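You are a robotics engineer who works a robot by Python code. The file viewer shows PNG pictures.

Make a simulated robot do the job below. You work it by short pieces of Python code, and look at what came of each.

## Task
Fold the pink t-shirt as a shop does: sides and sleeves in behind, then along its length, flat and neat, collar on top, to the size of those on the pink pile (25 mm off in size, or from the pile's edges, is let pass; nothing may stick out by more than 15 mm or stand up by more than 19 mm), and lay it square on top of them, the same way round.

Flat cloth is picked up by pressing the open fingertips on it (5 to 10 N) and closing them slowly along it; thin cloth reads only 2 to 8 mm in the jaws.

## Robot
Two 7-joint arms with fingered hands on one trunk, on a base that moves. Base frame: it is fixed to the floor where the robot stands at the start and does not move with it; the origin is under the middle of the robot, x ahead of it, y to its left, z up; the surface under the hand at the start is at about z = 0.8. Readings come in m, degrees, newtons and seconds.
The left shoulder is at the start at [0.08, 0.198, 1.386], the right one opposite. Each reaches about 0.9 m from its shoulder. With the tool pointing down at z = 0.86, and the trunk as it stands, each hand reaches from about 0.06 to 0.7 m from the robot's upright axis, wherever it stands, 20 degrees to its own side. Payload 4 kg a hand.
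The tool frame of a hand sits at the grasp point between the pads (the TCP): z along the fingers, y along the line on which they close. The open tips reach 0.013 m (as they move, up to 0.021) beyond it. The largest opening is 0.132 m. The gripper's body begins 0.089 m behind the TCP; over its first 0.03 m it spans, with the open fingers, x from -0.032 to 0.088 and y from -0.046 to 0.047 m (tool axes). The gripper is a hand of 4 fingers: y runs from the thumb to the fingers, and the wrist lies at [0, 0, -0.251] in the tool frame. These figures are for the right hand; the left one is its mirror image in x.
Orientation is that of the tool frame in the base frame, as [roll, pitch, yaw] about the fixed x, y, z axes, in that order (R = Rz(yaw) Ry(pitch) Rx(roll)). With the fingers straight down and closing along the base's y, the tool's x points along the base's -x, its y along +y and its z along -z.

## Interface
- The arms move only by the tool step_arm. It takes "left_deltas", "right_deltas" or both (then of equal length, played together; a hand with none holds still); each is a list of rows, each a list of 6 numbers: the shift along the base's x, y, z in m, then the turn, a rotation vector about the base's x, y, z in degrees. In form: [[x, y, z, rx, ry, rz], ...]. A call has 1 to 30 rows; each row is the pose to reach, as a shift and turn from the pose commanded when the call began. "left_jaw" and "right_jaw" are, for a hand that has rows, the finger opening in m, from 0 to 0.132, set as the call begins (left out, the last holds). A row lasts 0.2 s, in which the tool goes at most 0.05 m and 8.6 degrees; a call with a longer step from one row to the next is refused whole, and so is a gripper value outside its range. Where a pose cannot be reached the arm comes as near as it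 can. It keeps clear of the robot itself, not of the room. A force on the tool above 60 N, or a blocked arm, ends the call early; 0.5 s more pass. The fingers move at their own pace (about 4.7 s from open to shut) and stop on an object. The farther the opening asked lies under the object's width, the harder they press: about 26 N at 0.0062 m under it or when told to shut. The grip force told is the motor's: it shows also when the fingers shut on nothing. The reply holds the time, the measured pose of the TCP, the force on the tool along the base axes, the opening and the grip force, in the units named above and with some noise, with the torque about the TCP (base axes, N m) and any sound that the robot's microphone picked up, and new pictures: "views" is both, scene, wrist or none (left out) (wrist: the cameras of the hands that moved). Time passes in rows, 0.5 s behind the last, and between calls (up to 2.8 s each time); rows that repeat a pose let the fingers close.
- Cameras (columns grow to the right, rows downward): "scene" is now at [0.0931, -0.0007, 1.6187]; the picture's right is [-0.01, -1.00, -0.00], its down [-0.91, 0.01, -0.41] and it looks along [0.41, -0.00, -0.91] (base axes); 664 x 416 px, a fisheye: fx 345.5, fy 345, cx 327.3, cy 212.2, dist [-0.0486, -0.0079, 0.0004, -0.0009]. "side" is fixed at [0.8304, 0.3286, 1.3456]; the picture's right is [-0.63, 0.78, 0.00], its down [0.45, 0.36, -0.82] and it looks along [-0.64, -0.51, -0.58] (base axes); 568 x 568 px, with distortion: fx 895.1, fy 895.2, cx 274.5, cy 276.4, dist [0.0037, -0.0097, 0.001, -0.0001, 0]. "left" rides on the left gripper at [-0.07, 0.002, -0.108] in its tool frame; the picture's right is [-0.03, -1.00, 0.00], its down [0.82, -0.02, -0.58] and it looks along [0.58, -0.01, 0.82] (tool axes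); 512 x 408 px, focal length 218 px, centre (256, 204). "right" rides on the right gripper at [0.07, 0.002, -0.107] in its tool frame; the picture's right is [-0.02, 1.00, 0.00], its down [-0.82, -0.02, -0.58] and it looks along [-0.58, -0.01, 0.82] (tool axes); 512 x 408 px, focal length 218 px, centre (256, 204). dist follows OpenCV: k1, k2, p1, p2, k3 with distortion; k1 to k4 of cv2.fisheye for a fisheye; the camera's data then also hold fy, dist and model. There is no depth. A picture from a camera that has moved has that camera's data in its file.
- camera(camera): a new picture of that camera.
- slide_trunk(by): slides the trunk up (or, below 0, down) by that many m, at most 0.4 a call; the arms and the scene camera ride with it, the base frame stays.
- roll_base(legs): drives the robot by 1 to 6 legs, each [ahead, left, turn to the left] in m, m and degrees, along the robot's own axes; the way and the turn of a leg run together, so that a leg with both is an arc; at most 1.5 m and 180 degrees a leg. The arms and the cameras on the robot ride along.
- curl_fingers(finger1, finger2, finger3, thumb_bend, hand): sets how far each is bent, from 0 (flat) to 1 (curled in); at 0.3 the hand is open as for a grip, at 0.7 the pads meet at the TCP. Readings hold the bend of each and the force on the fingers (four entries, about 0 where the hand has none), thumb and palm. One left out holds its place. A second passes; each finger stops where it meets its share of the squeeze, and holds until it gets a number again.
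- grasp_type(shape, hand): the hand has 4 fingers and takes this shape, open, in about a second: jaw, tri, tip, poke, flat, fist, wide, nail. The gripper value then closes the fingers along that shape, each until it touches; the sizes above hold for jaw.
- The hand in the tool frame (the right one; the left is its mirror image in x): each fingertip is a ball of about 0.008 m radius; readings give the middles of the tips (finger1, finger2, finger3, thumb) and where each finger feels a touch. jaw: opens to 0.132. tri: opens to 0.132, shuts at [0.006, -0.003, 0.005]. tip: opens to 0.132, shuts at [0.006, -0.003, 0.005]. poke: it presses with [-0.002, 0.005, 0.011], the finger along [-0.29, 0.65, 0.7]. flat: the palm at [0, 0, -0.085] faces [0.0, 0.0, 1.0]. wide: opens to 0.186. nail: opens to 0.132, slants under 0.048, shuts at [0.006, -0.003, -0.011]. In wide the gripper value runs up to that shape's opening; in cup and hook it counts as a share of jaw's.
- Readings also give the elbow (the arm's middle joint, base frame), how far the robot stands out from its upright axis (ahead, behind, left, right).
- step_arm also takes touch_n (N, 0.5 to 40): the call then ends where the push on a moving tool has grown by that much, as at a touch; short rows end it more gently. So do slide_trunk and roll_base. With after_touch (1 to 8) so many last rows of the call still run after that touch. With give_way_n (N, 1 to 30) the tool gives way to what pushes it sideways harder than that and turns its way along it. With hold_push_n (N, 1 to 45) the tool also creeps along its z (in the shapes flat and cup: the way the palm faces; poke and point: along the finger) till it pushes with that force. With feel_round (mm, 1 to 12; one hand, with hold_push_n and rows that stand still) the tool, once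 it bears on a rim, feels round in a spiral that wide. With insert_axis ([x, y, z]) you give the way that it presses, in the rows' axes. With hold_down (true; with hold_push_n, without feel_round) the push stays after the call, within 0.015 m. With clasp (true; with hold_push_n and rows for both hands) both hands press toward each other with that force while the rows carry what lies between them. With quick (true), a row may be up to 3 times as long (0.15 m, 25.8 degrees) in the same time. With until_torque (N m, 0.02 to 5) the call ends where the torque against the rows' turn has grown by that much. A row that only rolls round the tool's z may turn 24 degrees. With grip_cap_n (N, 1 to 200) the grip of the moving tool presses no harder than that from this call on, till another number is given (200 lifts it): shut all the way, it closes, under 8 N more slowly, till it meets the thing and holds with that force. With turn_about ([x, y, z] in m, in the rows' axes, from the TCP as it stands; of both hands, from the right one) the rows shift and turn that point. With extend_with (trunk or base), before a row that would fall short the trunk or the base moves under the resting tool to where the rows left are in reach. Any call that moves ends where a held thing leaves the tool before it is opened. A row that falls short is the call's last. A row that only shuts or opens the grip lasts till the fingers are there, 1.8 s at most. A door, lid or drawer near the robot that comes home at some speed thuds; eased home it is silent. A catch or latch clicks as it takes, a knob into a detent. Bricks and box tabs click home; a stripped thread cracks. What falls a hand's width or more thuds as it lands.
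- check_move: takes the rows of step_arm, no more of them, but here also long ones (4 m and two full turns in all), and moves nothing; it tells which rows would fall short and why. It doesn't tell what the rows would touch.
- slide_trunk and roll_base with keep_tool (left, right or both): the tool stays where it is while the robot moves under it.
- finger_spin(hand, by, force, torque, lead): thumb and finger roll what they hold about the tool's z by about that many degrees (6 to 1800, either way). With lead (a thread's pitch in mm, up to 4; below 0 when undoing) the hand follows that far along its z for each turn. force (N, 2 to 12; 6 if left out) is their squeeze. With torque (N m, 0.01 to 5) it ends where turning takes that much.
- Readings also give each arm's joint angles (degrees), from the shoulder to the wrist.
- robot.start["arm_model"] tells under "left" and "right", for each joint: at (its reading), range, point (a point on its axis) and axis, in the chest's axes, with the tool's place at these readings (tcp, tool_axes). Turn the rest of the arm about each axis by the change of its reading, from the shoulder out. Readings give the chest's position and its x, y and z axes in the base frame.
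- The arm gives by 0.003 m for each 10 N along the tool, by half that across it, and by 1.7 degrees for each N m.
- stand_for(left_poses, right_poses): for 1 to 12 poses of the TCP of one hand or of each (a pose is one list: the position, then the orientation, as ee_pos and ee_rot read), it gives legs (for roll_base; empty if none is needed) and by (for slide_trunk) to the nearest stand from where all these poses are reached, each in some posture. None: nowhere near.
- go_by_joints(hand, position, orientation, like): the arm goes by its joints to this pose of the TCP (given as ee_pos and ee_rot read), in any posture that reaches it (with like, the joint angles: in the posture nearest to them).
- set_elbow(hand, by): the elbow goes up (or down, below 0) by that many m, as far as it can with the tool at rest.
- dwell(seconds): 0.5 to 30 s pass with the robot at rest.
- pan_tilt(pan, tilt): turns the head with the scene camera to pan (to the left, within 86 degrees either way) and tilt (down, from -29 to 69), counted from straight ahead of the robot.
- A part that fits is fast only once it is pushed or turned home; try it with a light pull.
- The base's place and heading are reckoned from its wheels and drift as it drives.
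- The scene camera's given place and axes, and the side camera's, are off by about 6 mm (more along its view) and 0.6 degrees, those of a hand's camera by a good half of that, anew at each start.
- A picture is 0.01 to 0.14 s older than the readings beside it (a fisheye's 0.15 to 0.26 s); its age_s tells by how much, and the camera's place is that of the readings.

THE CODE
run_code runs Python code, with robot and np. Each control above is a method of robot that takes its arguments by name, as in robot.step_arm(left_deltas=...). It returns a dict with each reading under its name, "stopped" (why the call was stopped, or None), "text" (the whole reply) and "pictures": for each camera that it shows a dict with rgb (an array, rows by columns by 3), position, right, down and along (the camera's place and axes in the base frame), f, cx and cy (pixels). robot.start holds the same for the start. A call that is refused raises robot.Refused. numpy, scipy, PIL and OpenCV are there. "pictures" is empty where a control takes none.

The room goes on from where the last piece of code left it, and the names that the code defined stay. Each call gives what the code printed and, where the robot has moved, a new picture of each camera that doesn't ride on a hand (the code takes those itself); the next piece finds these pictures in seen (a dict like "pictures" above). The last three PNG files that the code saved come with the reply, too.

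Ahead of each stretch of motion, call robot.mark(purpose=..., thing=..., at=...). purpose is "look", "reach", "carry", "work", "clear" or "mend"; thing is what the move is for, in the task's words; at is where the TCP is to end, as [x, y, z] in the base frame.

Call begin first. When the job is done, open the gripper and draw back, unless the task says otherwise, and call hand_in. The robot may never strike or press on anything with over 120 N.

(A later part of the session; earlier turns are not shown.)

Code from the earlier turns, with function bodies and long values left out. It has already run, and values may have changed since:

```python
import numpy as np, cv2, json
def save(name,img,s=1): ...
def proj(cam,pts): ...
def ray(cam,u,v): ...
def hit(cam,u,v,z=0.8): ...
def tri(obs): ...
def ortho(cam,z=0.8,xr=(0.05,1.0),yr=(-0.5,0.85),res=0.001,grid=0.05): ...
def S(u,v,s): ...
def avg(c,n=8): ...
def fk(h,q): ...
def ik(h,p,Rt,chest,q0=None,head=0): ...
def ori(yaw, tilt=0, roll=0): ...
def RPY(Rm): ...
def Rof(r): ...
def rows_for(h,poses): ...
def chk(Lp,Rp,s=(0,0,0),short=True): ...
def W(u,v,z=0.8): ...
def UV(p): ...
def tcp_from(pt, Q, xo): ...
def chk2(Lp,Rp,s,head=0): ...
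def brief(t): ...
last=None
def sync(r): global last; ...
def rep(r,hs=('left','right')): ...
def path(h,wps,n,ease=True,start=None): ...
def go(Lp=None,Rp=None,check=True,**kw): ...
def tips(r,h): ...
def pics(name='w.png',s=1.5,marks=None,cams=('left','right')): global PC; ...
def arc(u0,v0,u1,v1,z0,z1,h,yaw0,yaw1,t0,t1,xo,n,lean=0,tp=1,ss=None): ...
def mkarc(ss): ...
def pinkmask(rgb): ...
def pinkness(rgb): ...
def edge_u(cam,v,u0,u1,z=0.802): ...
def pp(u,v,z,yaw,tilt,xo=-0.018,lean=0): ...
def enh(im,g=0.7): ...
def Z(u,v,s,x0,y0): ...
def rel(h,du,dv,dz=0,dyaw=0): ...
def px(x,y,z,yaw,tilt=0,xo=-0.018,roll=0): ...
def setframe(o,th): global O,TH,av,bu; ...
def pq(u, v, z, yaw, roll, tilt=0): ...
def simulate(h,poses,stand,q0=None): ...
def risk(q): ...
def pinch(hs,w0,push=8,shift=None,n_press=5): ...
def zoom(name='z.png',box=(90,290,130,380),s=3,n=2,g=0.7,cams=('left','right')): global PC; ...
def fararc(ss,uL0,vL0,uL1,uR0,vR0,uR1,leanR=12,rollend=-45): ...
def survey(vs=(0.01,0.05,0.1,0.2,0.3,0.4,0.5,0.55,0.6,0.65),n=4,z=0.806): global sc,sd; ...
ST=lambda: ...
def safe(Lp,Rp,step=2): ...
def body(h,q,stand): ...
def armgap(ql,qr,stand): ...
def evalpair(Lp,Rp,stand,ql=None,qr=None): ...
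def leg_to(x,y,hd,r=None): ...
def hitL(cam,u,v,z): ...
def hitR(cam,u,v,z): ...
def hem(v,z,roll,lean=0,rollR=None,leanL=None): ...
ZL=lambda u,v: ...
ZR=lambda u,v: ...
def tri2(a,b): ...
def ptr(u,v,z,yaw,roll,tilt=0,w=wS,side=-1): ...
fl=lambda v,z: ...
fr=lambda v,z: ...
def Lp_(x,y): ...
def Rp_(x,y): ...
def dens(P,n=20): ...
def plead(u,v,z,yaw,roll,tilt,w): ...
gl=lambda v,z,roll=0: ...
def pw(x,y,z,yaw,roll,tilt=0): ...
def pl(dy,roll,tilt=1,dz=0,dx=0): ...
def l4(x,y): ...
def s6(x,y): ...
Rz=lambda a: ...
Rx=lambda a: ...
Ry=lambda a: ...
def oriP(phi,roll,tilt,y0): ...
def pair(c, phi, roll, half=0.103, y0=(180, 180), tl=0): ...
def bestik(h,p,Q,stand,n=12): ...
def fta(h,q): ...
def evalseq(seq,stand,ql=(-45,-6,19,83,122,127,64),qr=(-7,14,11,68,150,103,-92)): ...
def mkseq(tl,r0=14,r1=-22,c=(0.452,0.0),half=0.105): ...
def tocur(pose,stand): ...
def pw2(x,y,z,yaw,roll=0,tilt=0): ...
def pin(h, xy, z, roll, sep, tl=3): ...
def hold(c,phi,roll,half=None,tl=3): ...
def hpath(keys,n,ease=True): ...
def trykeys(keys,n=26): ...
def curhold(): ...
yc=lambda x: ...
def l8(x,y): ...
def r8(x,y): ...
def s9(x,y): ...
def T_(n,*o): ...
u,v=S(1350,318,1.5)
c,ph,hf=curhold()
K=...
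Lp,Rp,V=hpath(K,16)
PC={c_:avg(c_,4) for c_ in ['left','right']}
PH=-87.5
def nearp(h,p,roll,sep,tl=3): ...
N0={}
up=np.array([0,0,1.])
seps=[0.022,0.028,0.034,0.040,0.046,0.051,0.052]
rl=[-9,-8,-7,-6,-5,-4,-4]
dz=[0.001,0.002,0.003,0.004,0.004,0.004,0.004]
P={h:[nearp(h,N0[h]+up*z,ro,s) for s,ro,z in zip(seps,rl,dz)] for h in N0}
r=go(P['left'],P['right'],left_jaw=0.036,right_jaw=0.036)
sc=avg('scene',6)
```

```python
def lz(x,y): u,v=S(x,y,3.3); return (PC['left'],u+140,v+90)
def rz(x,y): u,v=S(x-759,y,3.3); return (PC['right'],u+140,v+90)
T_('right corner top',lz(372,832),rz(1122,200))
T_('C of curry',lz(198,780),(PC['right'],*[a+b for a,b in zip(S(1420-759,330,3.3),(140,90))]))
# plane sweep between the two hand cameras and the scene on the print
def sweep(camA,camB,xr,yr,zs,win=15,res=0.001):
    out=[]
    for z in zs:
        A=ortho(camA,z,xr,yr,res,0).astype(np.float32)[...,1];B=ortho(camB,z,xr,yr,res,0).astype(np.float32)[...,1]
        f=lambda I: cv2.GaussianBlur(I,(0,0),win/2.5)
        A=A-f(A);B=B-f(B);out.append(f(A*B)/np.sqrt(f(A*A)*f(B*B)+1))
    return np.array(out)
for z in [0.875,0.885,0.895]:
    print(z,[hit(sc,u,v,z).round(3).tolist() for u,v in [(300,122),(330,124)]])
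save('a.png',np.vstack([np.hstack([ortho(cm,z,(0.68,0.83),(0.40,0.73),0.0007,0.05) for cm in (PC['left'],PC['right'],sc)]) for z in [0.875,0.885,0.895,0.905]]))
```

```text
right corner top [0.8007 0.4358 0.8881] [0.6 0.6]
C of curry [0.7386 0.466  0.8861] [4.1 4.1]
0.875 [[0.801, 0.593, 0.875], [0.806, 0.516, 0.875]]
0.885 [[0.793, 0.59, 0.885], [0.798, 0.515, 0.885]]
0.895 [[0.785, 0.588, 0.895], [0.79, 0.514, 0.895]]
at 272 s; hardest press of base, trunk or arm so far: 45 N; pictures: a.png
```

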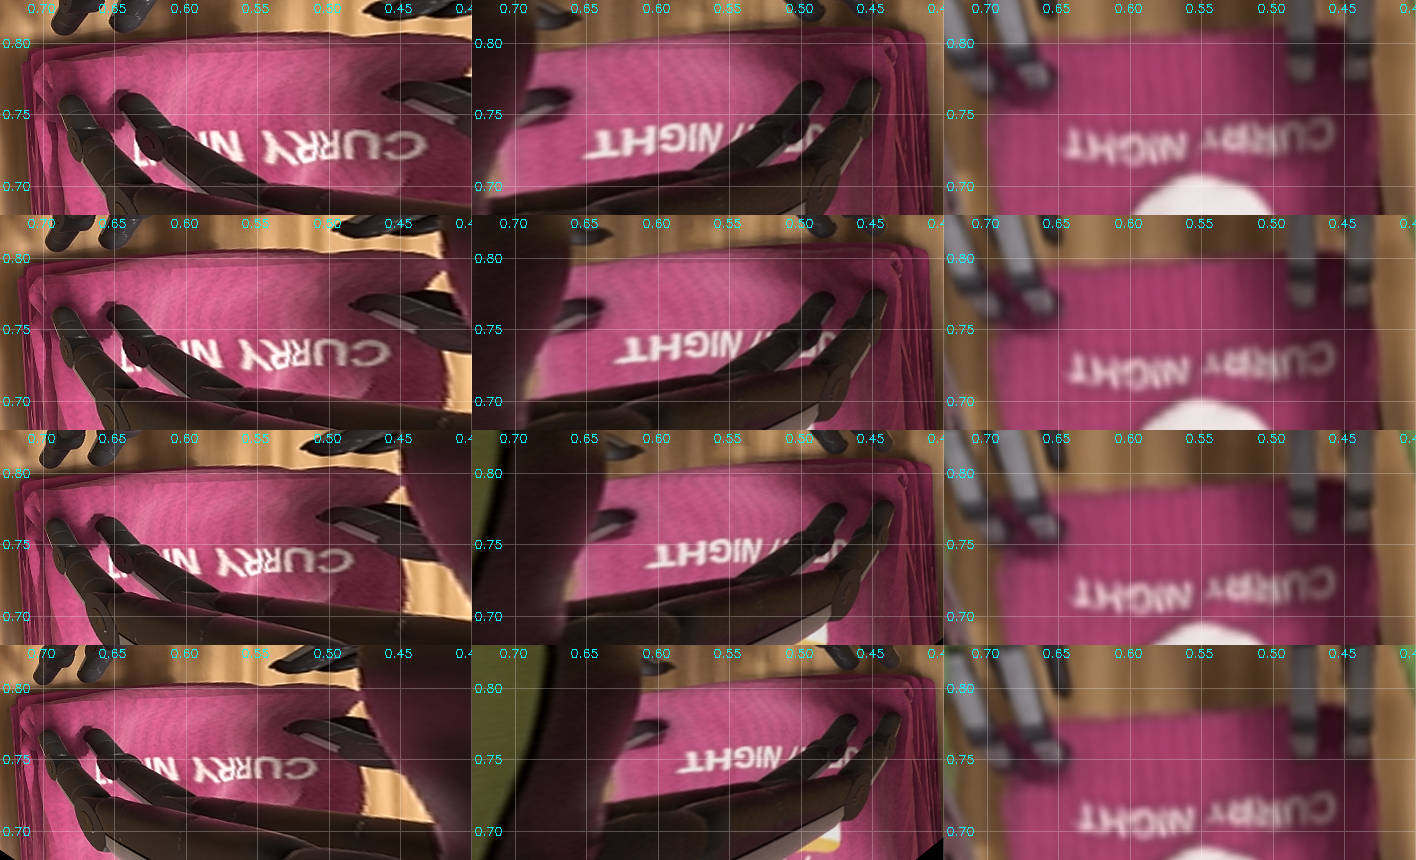

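```python
for h in ['left','right']:
    t=tips(last,h);N0[h]=(t[0]+t[1])/2
P={}
for h,xe in [('left',0.783),('right',0.794)]:
    y=N0[h][1]+0.001
    P[h]=path(h,[nearp(h,(xe-0.010,y,0.899),-2,0.053,2),nearp(h,(xe-0.002,y,0.896),0,0.053,1),nearp(h,(xe,y,0.879),0,0.053,1)],6)
    P[h]+= [P[h][-1]]
print(brief(chk(P['left'],P['right'])))
robot.mark(purpose='work',thing='pat the fold of the pink t-shirt flat',at=list(map(float,P['left'][-1][0])))
r=go(P['left'],P['right'])
for h in ['left','right']: print(h,tips(r,h).round(4).tolist())
zoom('z.png',box=(90,350,140,370),s=3.3,n=3)
```

```text
every row is in reach
t 274.1 stopped None base [0.1668, 0.4221, 8.8] chest [0.1716, 0.4217, 1.3311]
  left [0.8083, 0.6719, 0.885] [180.0, -1.1, -87.7] F [-0.5, 1.2, 2.6] w 0.0367 g 0.0 ff [0.1, 0.1, 0.0, 0.1, 0.0, 0.0] q [-4.4, 45.3, 17.3, 28.6, 145.0, 111.0, -38.4]
  right [0.8188, 0.4608, 0.8854] [-179.9, 1.0, -87.4] F [-1.7, -0.3, 0.8] w 0.038 g 0.1 ff [0.0, 0.0, 0.0, 0.0, 0.0, 0.0] q [-12.9, 40.0, 21.8, 32.0, 143.3, 114.0, -18.2]
left [[0.7814, 0.6883, 0.8803], [0.782, 0.653, 0.88], [0.8354, 0.6552, 0.8799], [0.8339, 0.6918, 0.879]]
right [[0.7935, 0.4417, 0.8795], [0.7915, 0.4769, 0.8807], [0.8441, 0.4797, 0.8809], [0.8454, 0.4444, 0.8801]]
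at 274 s; hardest press of base, trunk or arm so far: 45 N; pictures: scene, side, z.png
```

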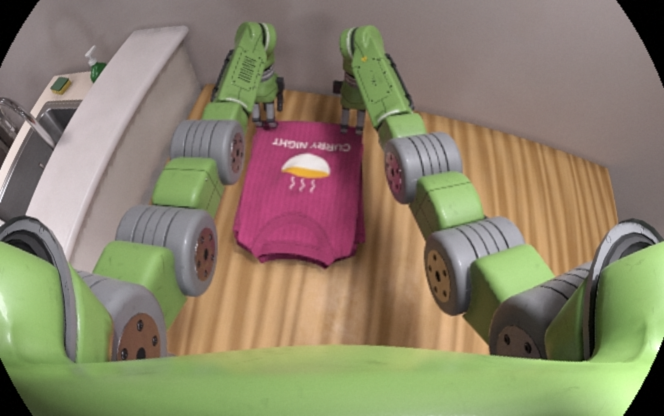

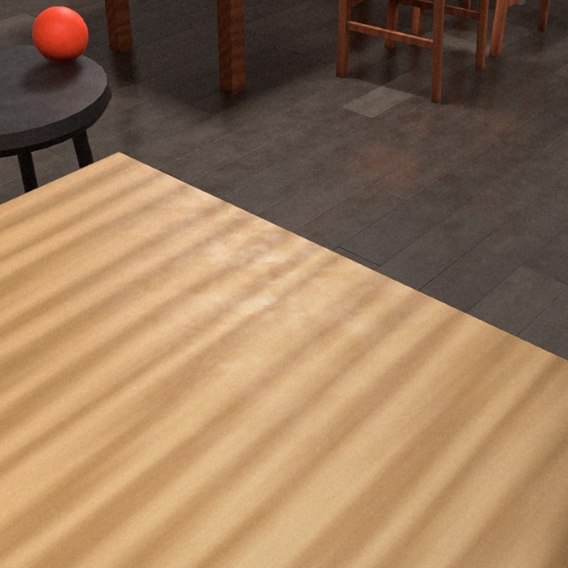

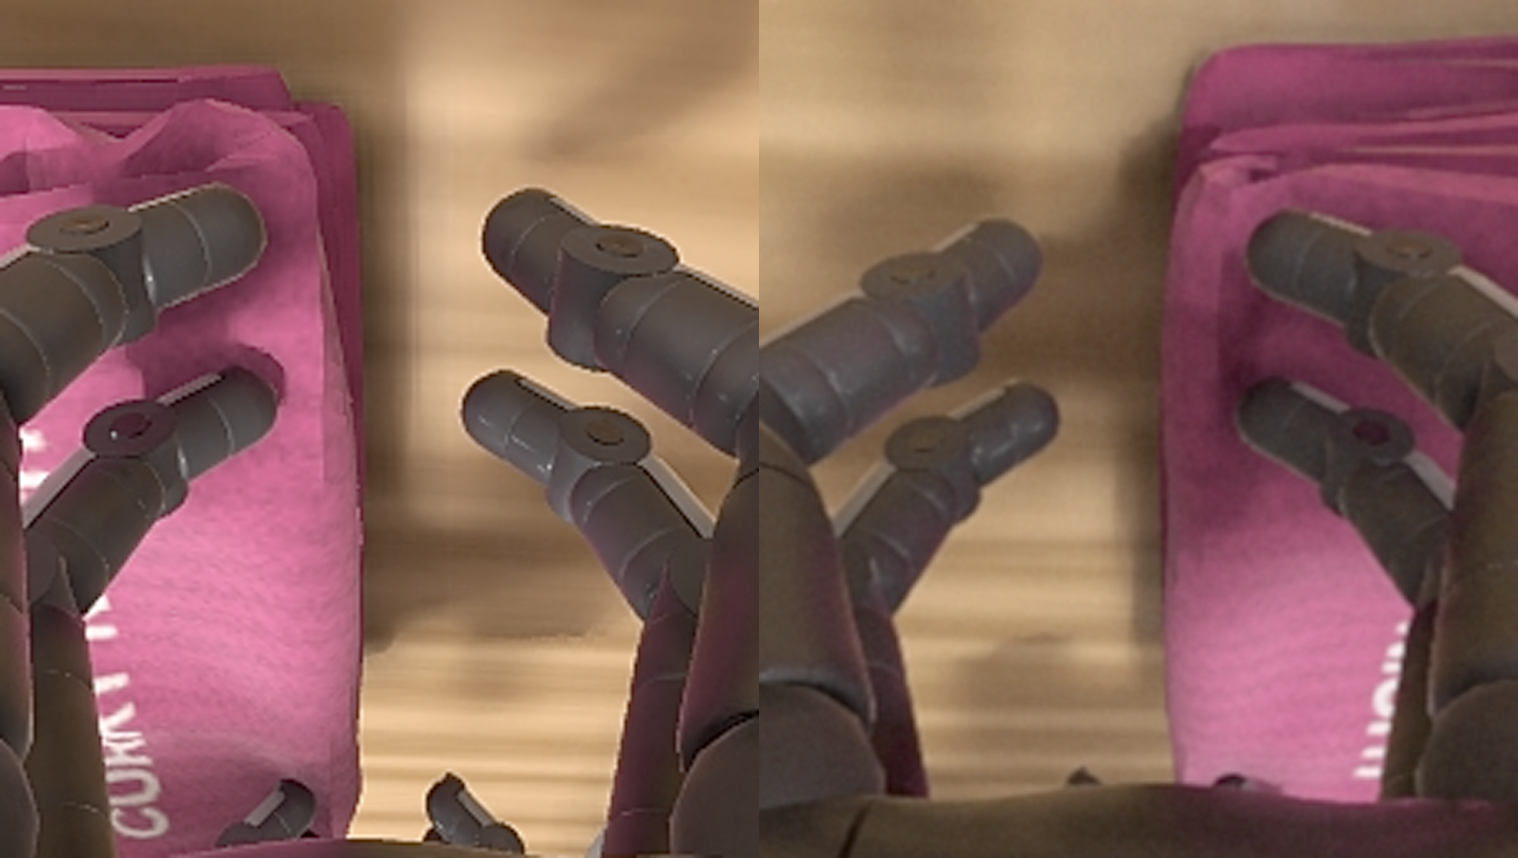

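```python
PH=-86.5
def ctr(h,p,roll=0,tl=0,ph=None):
    Q=oriP(PH if ph is None else ph,roll,-tl if h=='left' else tl,180);return (tcp_from(p,Q,0.0),Q)
P={'left':path('left',[ctr('left',(0.806,0.672,0.905),0,1),ctr('left',(0.74,0.672,0.96),2,1),ctr('left',(0.65,0.67,0.975),4,1)],10),
   'right':path('right',[ctr('right',(0.817,0.461,0.905),0,1),ctr('right',(0.75,0.452,0.96),2,1),ctr('right',(0.66,0.44,0.975),4,1)],10)}
safe(P['left'],P['right'])
robot.mark(purpose='reach',thing='shoulders of the pink t-shirt',at=list(map(float,P['left'][-1][0])))
r=go(P['left'],P['right'])
PC={c_:avg(c_,6) for c_ in ['left','right']};sc=avg('scene',6);PC_M=dict(PC);SC_M=sc
box=((0.40,0.84),(0.36,0.75))
save('c.png',np.hstack([enh(ortho(PC['left'],0.878,*box,0.0005),0.7),enh(ortho(PC['right'],0.878,*box,0.0005),0.7)]))
pics('w.png',1.5)
```

```text
left err 0.0 risk [-0. -0. -0. -1. -2.] [ -3. -14.  77.  54. 121. 149. -63.]
right err 0.0 risk [ -0.  -0.  -0.  -5. -14.] [-20. -14.  76.  55. 118. 150. -37.]
t 276.6 stopped None base [0.1668, 0.4221, 8.8] chest [0.1703, 0.4215, 1.3351]
  left [0.6481, 0.6705, 0.981] [-175.9, -1.3, -86.4] F [1.7, 0.5, 1.8] w 0.0367 g 0.1 ff [0.0, 0.1, 0.1, 0.0, 0.0, 0.1] q [-2.7, -12.8, 74.3, 56.2, 119.8, 150.0, -63.8]
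  right [0.6584, 0.4399, 0.9807] [-176.1, 1.0, -86.4] F [-2.4, -1.6, -0.3] w 0.0372 g 0.0 ff [0.1, 0.0, 0.0, 0.1, 0.0, 0.0] q [-19.3, -14.0, 75.2, 56.5, 117.4, 150.0, -37.4]
at 277 s; hardest press of base, trunk or arm so far: 45 N; pictures: scene, side, c.png, w.png
```

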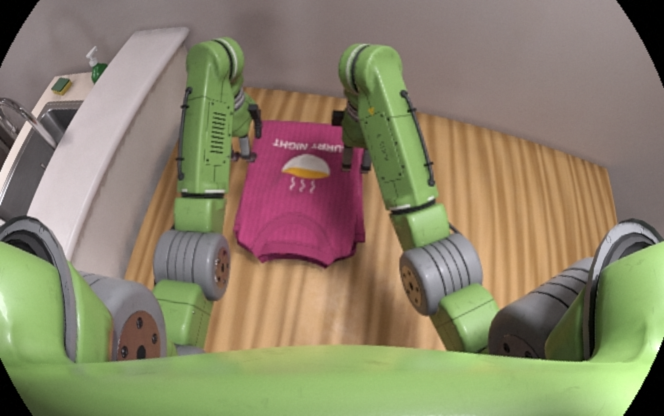

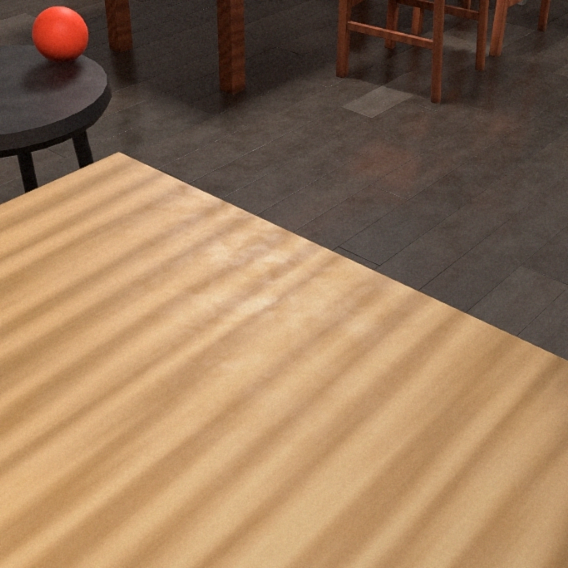

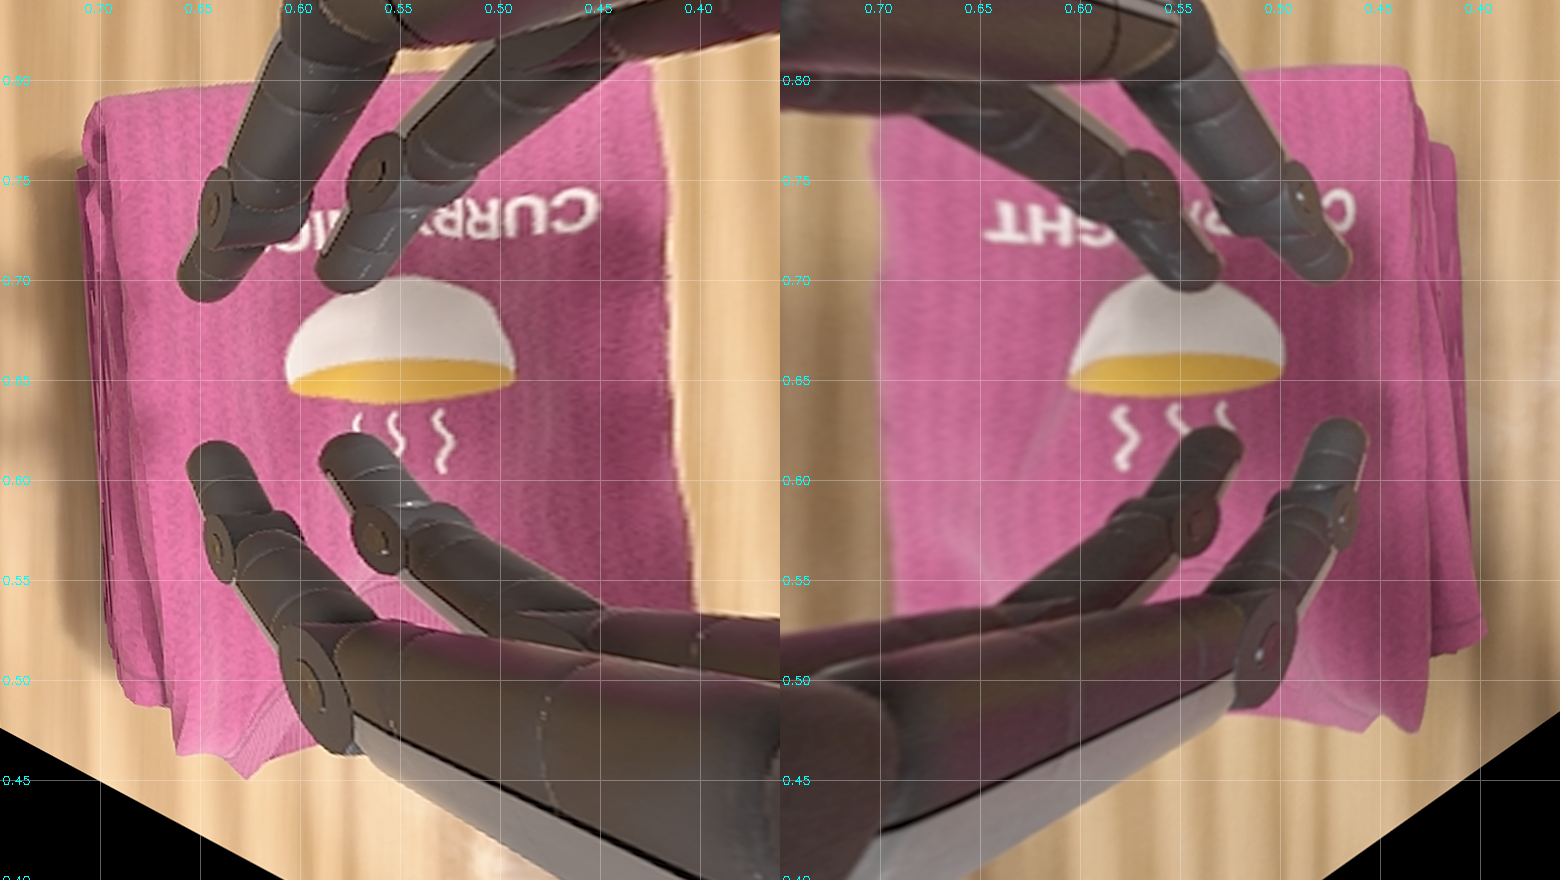

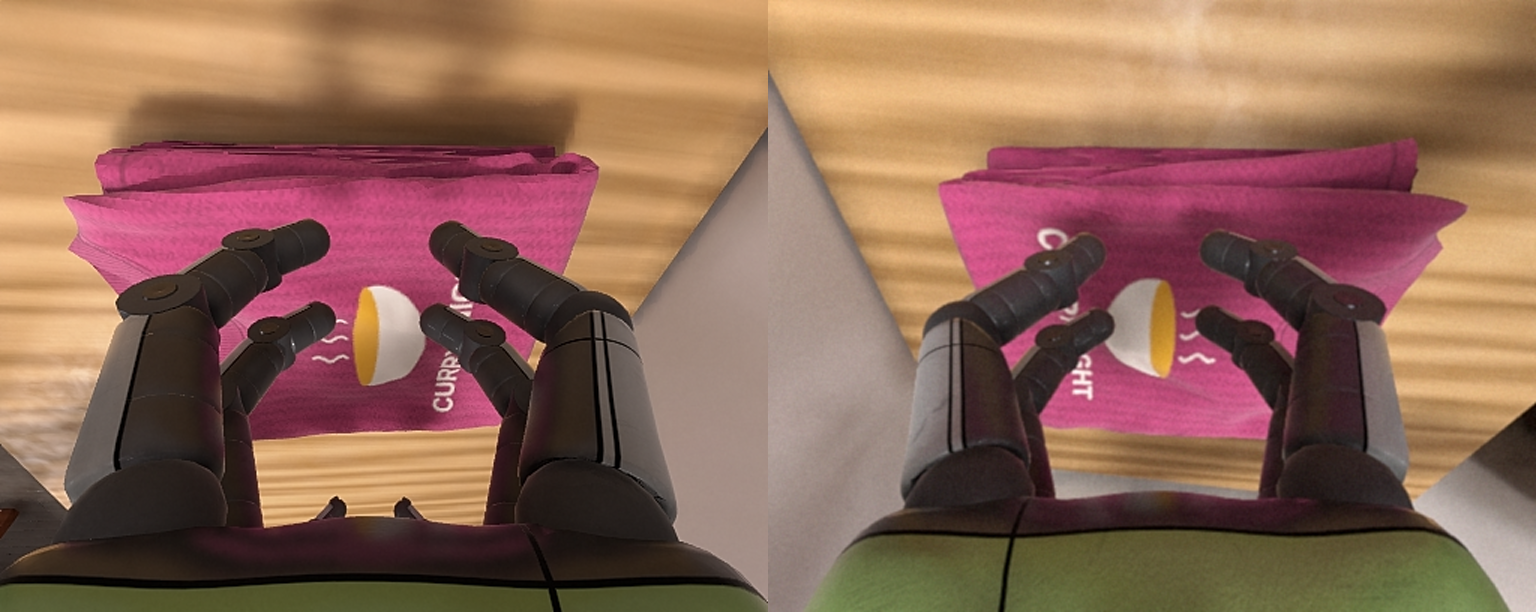

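```python
def sidep(h,p,tl=15,roll=0,ph=None):
    # p: middle of the two tips on the hand's inner side
    Q=oriP(-89 if ph is None else ph,roll,-tl if h=='left' else tl,180)
    xo=0.018 if h=='left' else -0.018
    return (np.array(p,float)-Q@np.array([xo,0,0.005]),Q)
print(sidep('left',(0.53,0.70,0.88))[0],sidep('right',(0.55,0.38,0.88))[0])
P={'left':path('left',[sidep('left',(0.56,0.695,0.94),10,2,-85),sidep('left',(0.524,0.707,0.895),15,0,-84.5)],10),
   'right':path('right',[sidep('right',(0.58,0.40,0.94),10,2,-88),sidep('right',(0.548,0.378,0.89),15,0,-89.5)],10)}
safe(P['left'],P['right']);print(brief(chk(P['left'],P['right'])))
```

```text
[0.5297 0.7187 0.8802] [0.5503 0.3613 0.8802]
left err 0.0 risk [ 0.  7. 19. 27. 32.] [ 20. -34.  71.  70. 136. 147. -77.]
right err 0.0 risk [-18. -21. -17. -10.  -6.] [ -3. -42.  60.  91. 145. 135. -35.]
every row is in reach
at 277 s; hardest press of base, trunk or arm so far: 45 N; pictures: scene, side
```

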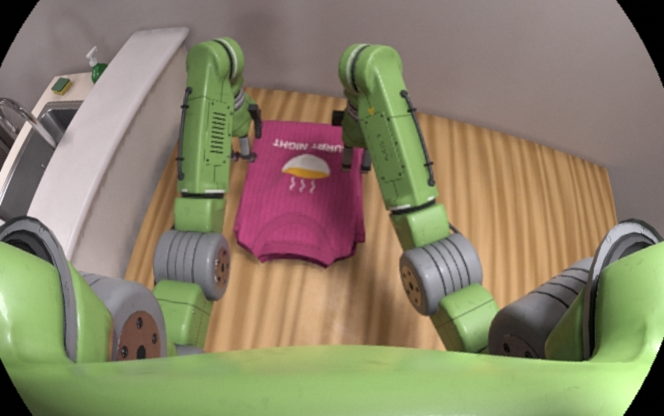

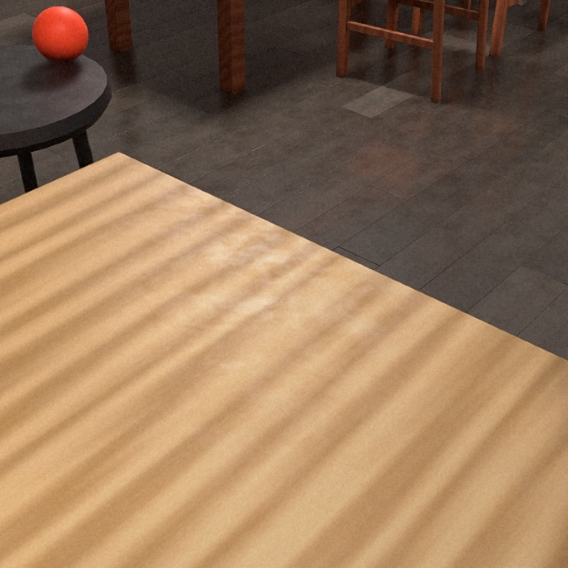

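```python
seq=[[sidep('left',(0.524,0.707,0.89),15,0,-84.5),sidep('right',(0.548,0.378,0.89),15,0,-89.5)],[sidep('left',(0.524,0.677,0.875),15,0,-84.5),sidep('right',(0.548,0.415,0.875),15,0,-89.5)],
     [ctr('left',(0.50,0.645,0.875)),ctr('right',(0.51,0.45,0.875))],[ctr('left',(0.66,0.66,0.875)),ctr('right',(0.67,0.46,0.875))]]
for st in [(0.04,0.41,9,-0.055),(0.04,0.41,14,-0.055),(0.06,0.415,14,-0.055),(0.06,0.415,18,-0.055),(0.03,0.41,12,-0.055)]:
    o=evalseq(seq,st,last['left_joint angles'],last['right_joint angles']);print(st,np.round(o[:5]),[(round(risk(x[0])*1000),round(risk(y[0])*1000)) for x,y in zip(o[5],o[6])])
```

```text
(0.04, 0.41, 9, -0.055) [  0.   1.  35. 101. 150.] [(0, 0), (1, -3), (-3, -12), (0, 0)]
(0.04, 0.41, 14, -0.055) [  0.   5.  35. 100. 149.] [(0, 5), (0, 0), (-4, -13), (0, 0)]
(0.06, 0.415, 14, -0.055) [  0.   7.  35. 101. 148.] [(0, 7), (1, 0), (-7, -18), (0, 0)]
(0.06, 0.415, 18, -0.055) [  0.  14.  35. 101. 148.] [(0, 14), (0, 6), (-7, -17), (0, 0)]
(0.03, 0.41, 12, -0.055) [  0.   2.  35. 100. 150.] [(0, 2), (0, -1), (-3, -11), (0, 0)]
at 277 s; hardest press of base, trunk or arm so far: 45 N; pictures: none, as the robot has not moved
```

```python
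robot.mark(purpose='reach',thing='hem corners of the pink t-shirt',at=[0.53,0.66,0.98])
r=robot.roll_base(legs=[leg_to(0.045,0.412,9.3)]);sync(r);rep(r)
PC={c_:avg(c_,6) for c_ in ['left','right']};sc=avg('scene',6);PC_N=dict(PC);SC_N=sc
box=((0.40,0.72),(0.36,0.75))
save('c.png',np.hstack([enh(ortho(PC['left'],0.872,*box,0.0005),0.7),enh(ortho(PC['right'],0.872,*box,0.0005),0.7)]))
save('a.png',np.vstack([enh(cv2.resize(PC['left']['rgb'][60:160,130:430],None,fx=5,fy=5,interpolation=cv2.INTER_CUBIC),0.7),enh(cv2.resize(PC['right']['rgb'][60:160,80:380],None,fx=5,fy=5,interpolation=cv2.INTER_CUBIC),0.7)]))
print(PC['left']['position'],PC['right']['position'])
```

```text
t 278.5 stopped None base [0.0422, 0.4047, 9.6] chest [0.0418, 0.4099, 1.3351]
  left [0.5188, 0.6633, 0.9817] [-175.8, -1.3, -85.9] F [0.4, 0.9, 0.5] w 0.0367 g 0.1 ff [0.0, 0.1, 0.0, 0.1, 0.0, 0.0] q [-2.7, -12.6, 74.1, 56.2, 119.9, 149.9, -63.7]
  right [0.5307, 0.433, 0.9817] [-176.0, 1.0, -85.8] F [-0.9, -0.5, -0.1] w 0.0372 g 0.1 ff [0.0, 0.0, 0.1, 0.0, 0.0, 0.0] q [-19.3, -13.9, 75.1, 56.4, 117.4, 150.0, -37.4]
[0.5037 0.7342 1.0879] [0.527  0.3616 1.0873]
at 278 s; hardest press of base, trunk or arm so far: 45 N; pictures: scene, side, c.png, a.png
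```

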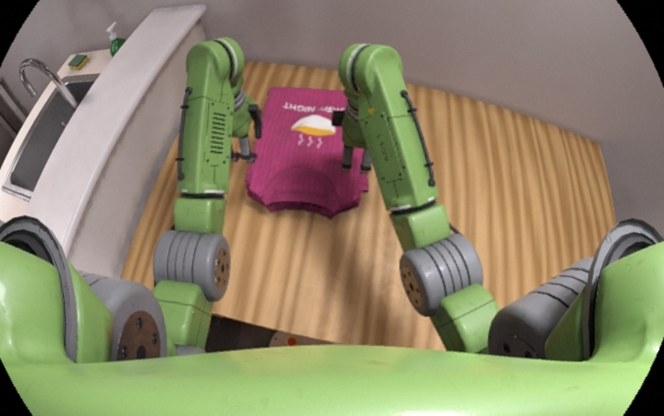

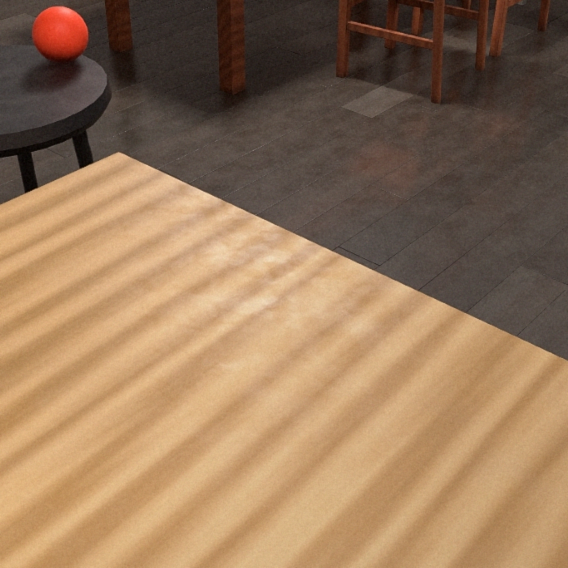

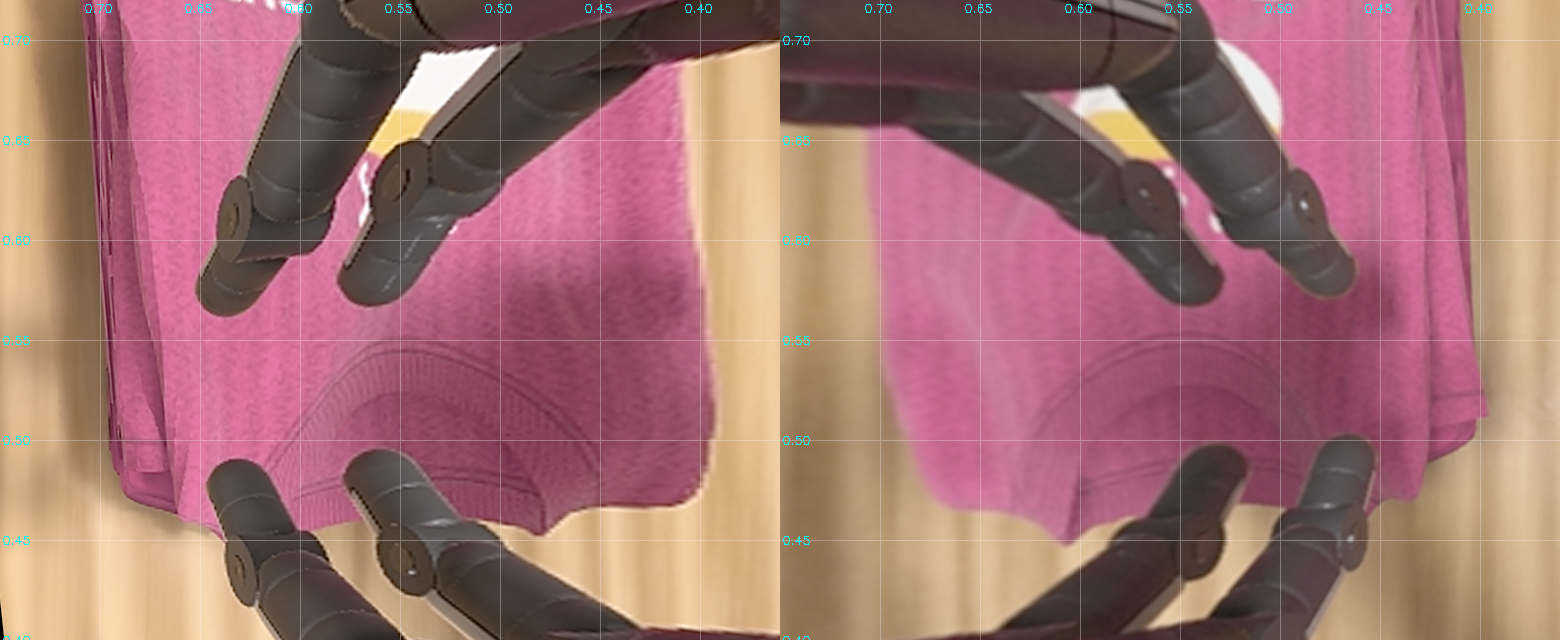

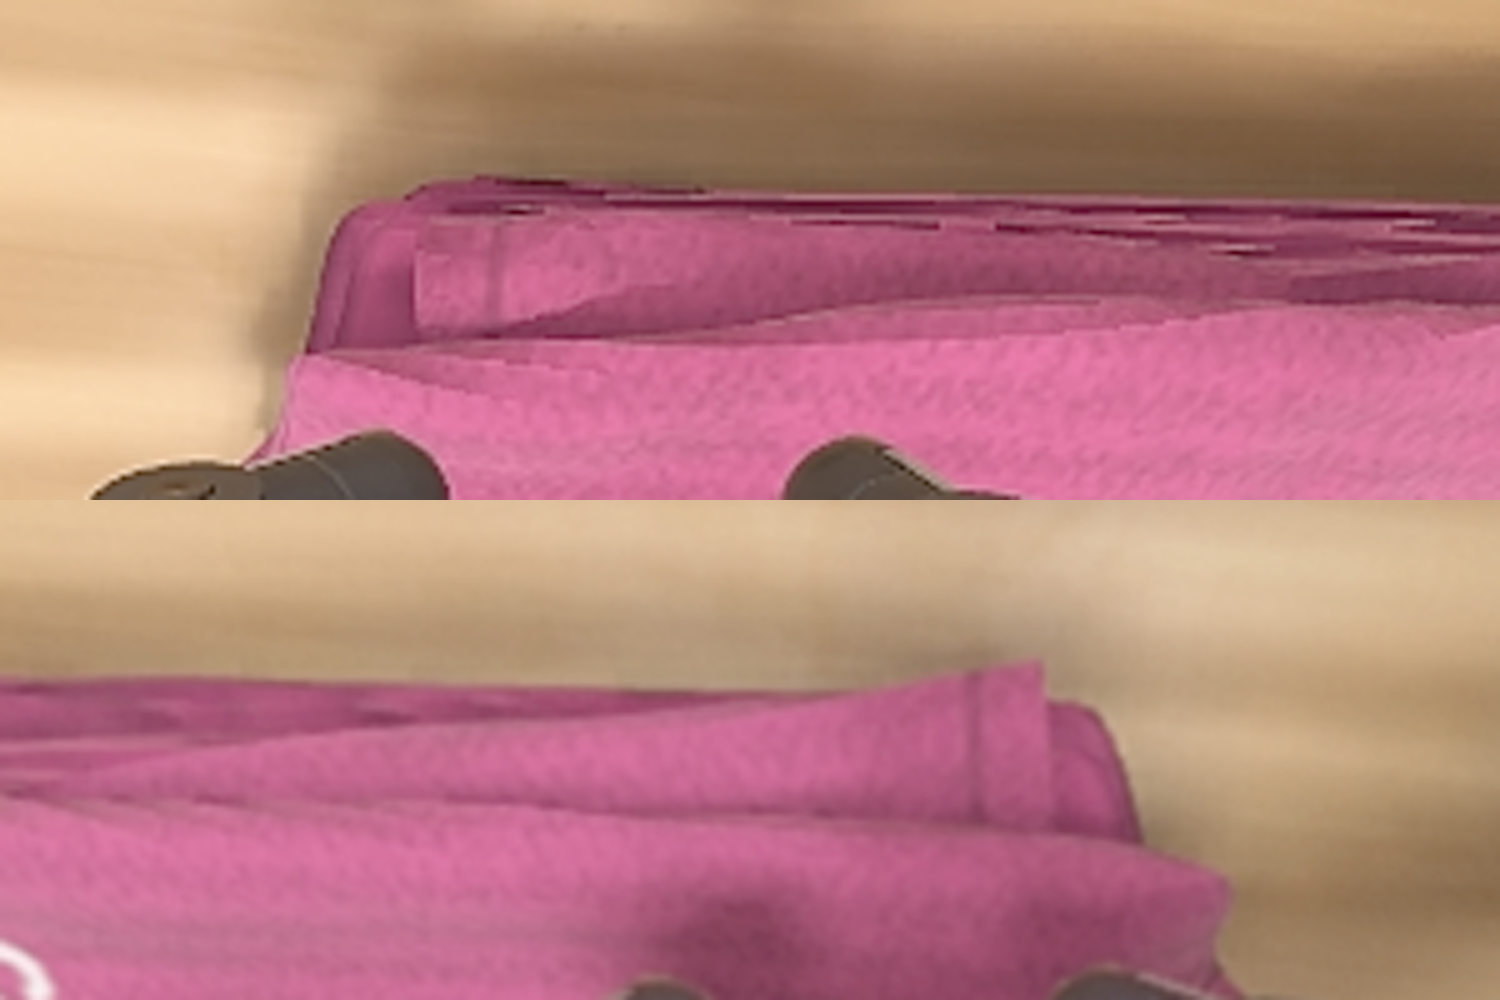

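```python
LE=lambda y,z: sidep('left',(0.521,y,z),15,0,-86.5)
RI=lambda y,z: sidep('right',(0.547,y,z),15,0,-88)
P={'left':path('left',[sidep('left',(0.52,0.69,0.935),9,2,-86),LE(0.703,0.882)],8),
   'right':path('right',[sidep('right',(0.542,0.398,0.935),9,2,-87.5),RI(0.381,0.88)],8)}
safe(P['left'],P['right'])
robot.mark(purpose='reach',thing='hem corners of the pink t-shirt',at=list(map(float,P['right'][-1][0])))
r=go(P['left'],P['right'])
for h in ['left','right']: print(h,tips(r,h).round(4).tolist())
zoom('z.png',box=(120,330,140,370),s=3.3,n=5)
```

```text
left err 0.0 risk [1. 2. 1. 0.] [ 12.   0.  52.  50. 144. 136. -65.]
right err 0.0 risk [-11.  -6.  -2.  -0.] [ -0. -13.  55.  64. 148. 131. -36.]
t 280.6 stopped None base [0.0426, 0.4047, 9.6] chest [0.045, 0.4102, 1.3351]
  left [0.5212, 0.7216, 0.8814] [-179.8, -15.0, -86.5] F [-0.8, 1.7, 1.2] w 0.0367 g 0.0 ff [0.0, 0.0, 0.1, 0.0, 0.0, 0.0] q [12.0, -0.4, 51.8, 51.8, 143.5, 136.5, -65.6]
  right [0.55, 0.3625, 0.8796] [179.9, 15.1, -88.2] F [-0.4, -0.4, 0.6] w 0.0372 g 0.0 ff [0.0, 0.0, 0.1, 0.1, 0.1, 0.0] q [-0.2, -12.9, 53.8, 66.2, 147.4, 131.6, -35.9]
left [[0.4941, 0.7358, 0.8725], [0.4954, 0.7015, 0.8808], [0.5487, 0.7048, 0.8809], [0.5465, 0.7401, 0.8712]]
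right [[0.5244, 0.3457, 0.8696], [0.5243, 0.3811, 0.8786], [0.5755, 0.3817, 0.8794], [0.5763, 0.3475, 0.8701]]
at 281 s; hardest press of base, trunk or arm so far: 45 N; pictures: scene, side, z.png
```

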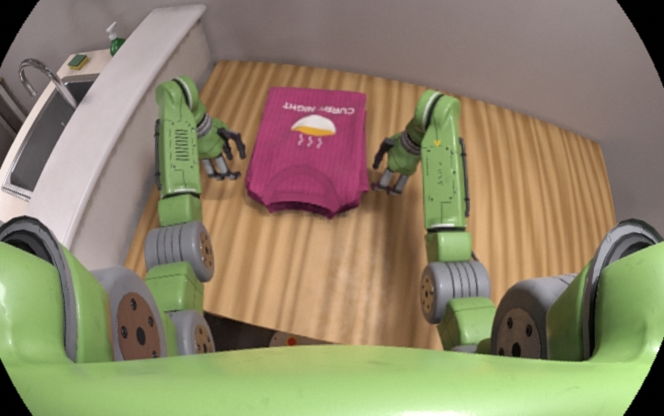

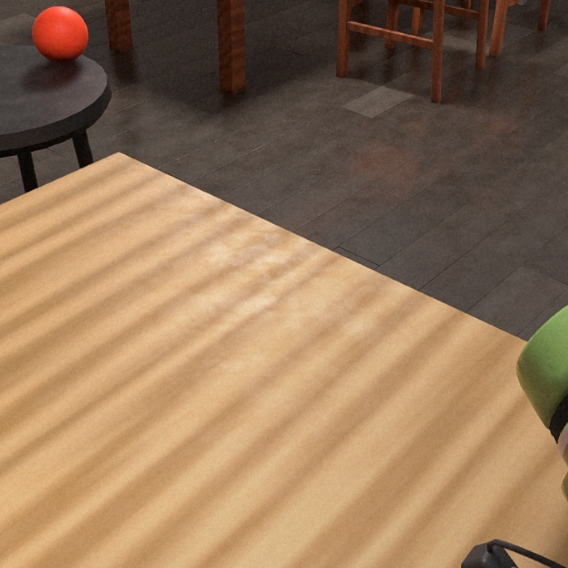

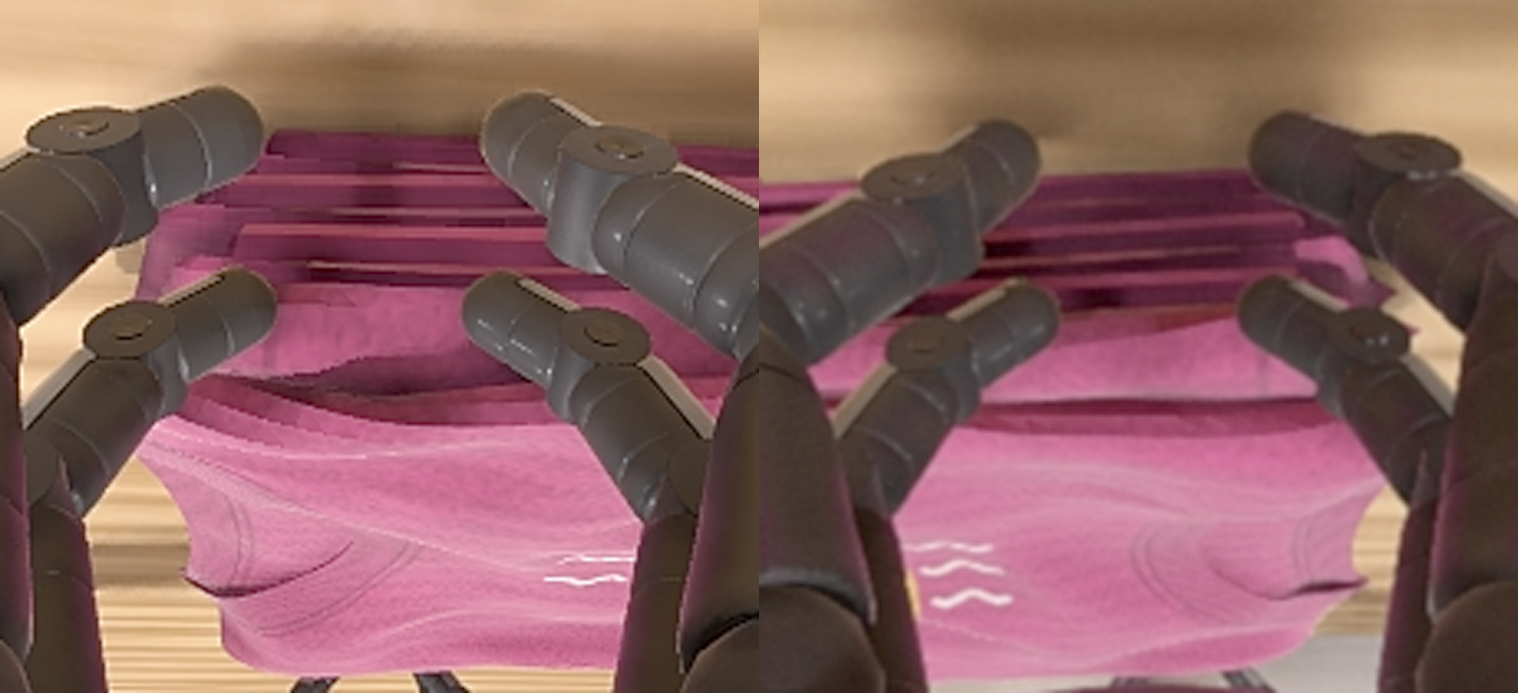

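```python
def lz(x,y): u,v=S(x,y,3.3); return (PC['left'],u+140,v+120)
def rz(x,y): u,v=S(x-759,y,3.3); return (PC['right'],u+140,v+120)
def aty(o,y): w=ray(*o);p=o[0]['position'];return (p+w*(y-p[1])/w[1]).round(4)
def ln(x,y): u,v=S(x,y,5); return (PC_N['left'],u+130,v+60)
def rn(x,y): u,v=S(x,y-500,5); return (PC_N['right'],u+80,v+60)
print(PC['left']['position'],PC['right']['position'])
print('R apex',aty(rz(1230,318),0.399),aty(rz(1100,340),0.406),'under',aty(rz(1200,303),0.403),'strip/front',aty(rz(1200,400),0.424),aty(rz(1200,400),0.43),'front apex',aty(rz(1200,425),0.424))
print('L low',aty(lz(400,290),0.688),'top',aty(lz(400,357),0.68),aty(lz(300,378),0.672),'front low',aty(lz(400,395),0.668),'front apex',aty(lz(400,422),0.667))
T_('stitch R at fold',rz(1262,315),rn(975,672));T_('stitch R at front',rz(1264,398),rn(978,822))
T_('stitch L at fold',lz(272,300),ln(497,225));T_('stitch L top',lz(265,378),ln(490,330))
```

```text
[0.5129 0.8163 0.968 ] [0.5514 0.2681 0.9653]
R apex [0.5301 0.399  0.8688] [0.5596 0.406  0.8699] under [0.5361 0.403  0.8614] strip/front [0.5355 0.424  0.8754] [0.5349 0.43   0.872 ] front apex [0.5359 0.424  0.8823]
L low [0.5274 0.688  0.8638] top [0.5281 0.68   0.8768] [0.5056 0.672  0.8787] front low [0.5293 0.668  0.8796] front apex [0.5293 0.667  0.8862]
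stitch R at fold [0.5233 0.3989 0.8681] [0.5 0.5]
stitch R at front [0.5203 0.4233 0.8754] [0.5 0.5]
stitch L at fold [0.4989 0.6868 0.8678] [0.4 0.4]
stitch L top [0.498  0.6707 0.8784] [0.6 0.6]
at 281 s; hardest press of base, trunk or arm so far: 45 N; pictures: none, as the robot has not moved
```

```python
Lk=[(0.702,0.874),(0.699,0.868),(0.695,0.868),(0.691,0.871),(0.687,0.874),(0.683,0.877),(0.680,0.878),(0.6775,0.878)]
Rk=[(0.384,0.872),(0.388,0.867),(0.392,0.867),(0.397,0.870),(0.402,0.874),(0.407,0.877),(0.412,0.878),(0.415,0.878)]
Lp=[LE(*k) for k in Lk];Rp=[RI(*k) for k in Rk]
robot.mark(purpose='work',thing='tuck the hem corners of the pink t-shirt in',at=list(map(float,Rp[-1][0])))
r=go(Lp,Rp)
zoom('z.png',box=(120,330,140,370),s=3.3,n=5)
sc=avg('scene',6);save('a.png',ortho(sc,0.875,(0.40,0.70),(0.35,0.75),0.0004))
```

```text
t 282.5 stopped None base [0.0426, 0.4047, 9.6] chest [0.045, 0.4102, 1.3351]
  left [0.5217, 0.6962, 0.8772] [-180.0, -14.9, -86.5] F [-0.9, 2.0, 0.2] w 0.037 g 0.1 ff [0.0, 0.1, 0.1, 0.1, 0.1, 0.1] q [8.9, -2.0, 51.4, 54.1, 144.1, 135.8, -62.0]
  right [0.5494, 0.3962, 0.8775] [179.9, 15.0, -88.2] F [-1.6, -1.2, -1.2] w 0.0377 g 0.1 ff [0.0, 0.1, 0.1, 0.1, 0.1, 0.0] q [-5.0, -10.7, 51.6, 66.1, 148.4, 129.4, -30.0]
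at 283 s; hardest press of base, trunk or arm so far: 45 N; pictures: scene, side, z.png, a.png
```

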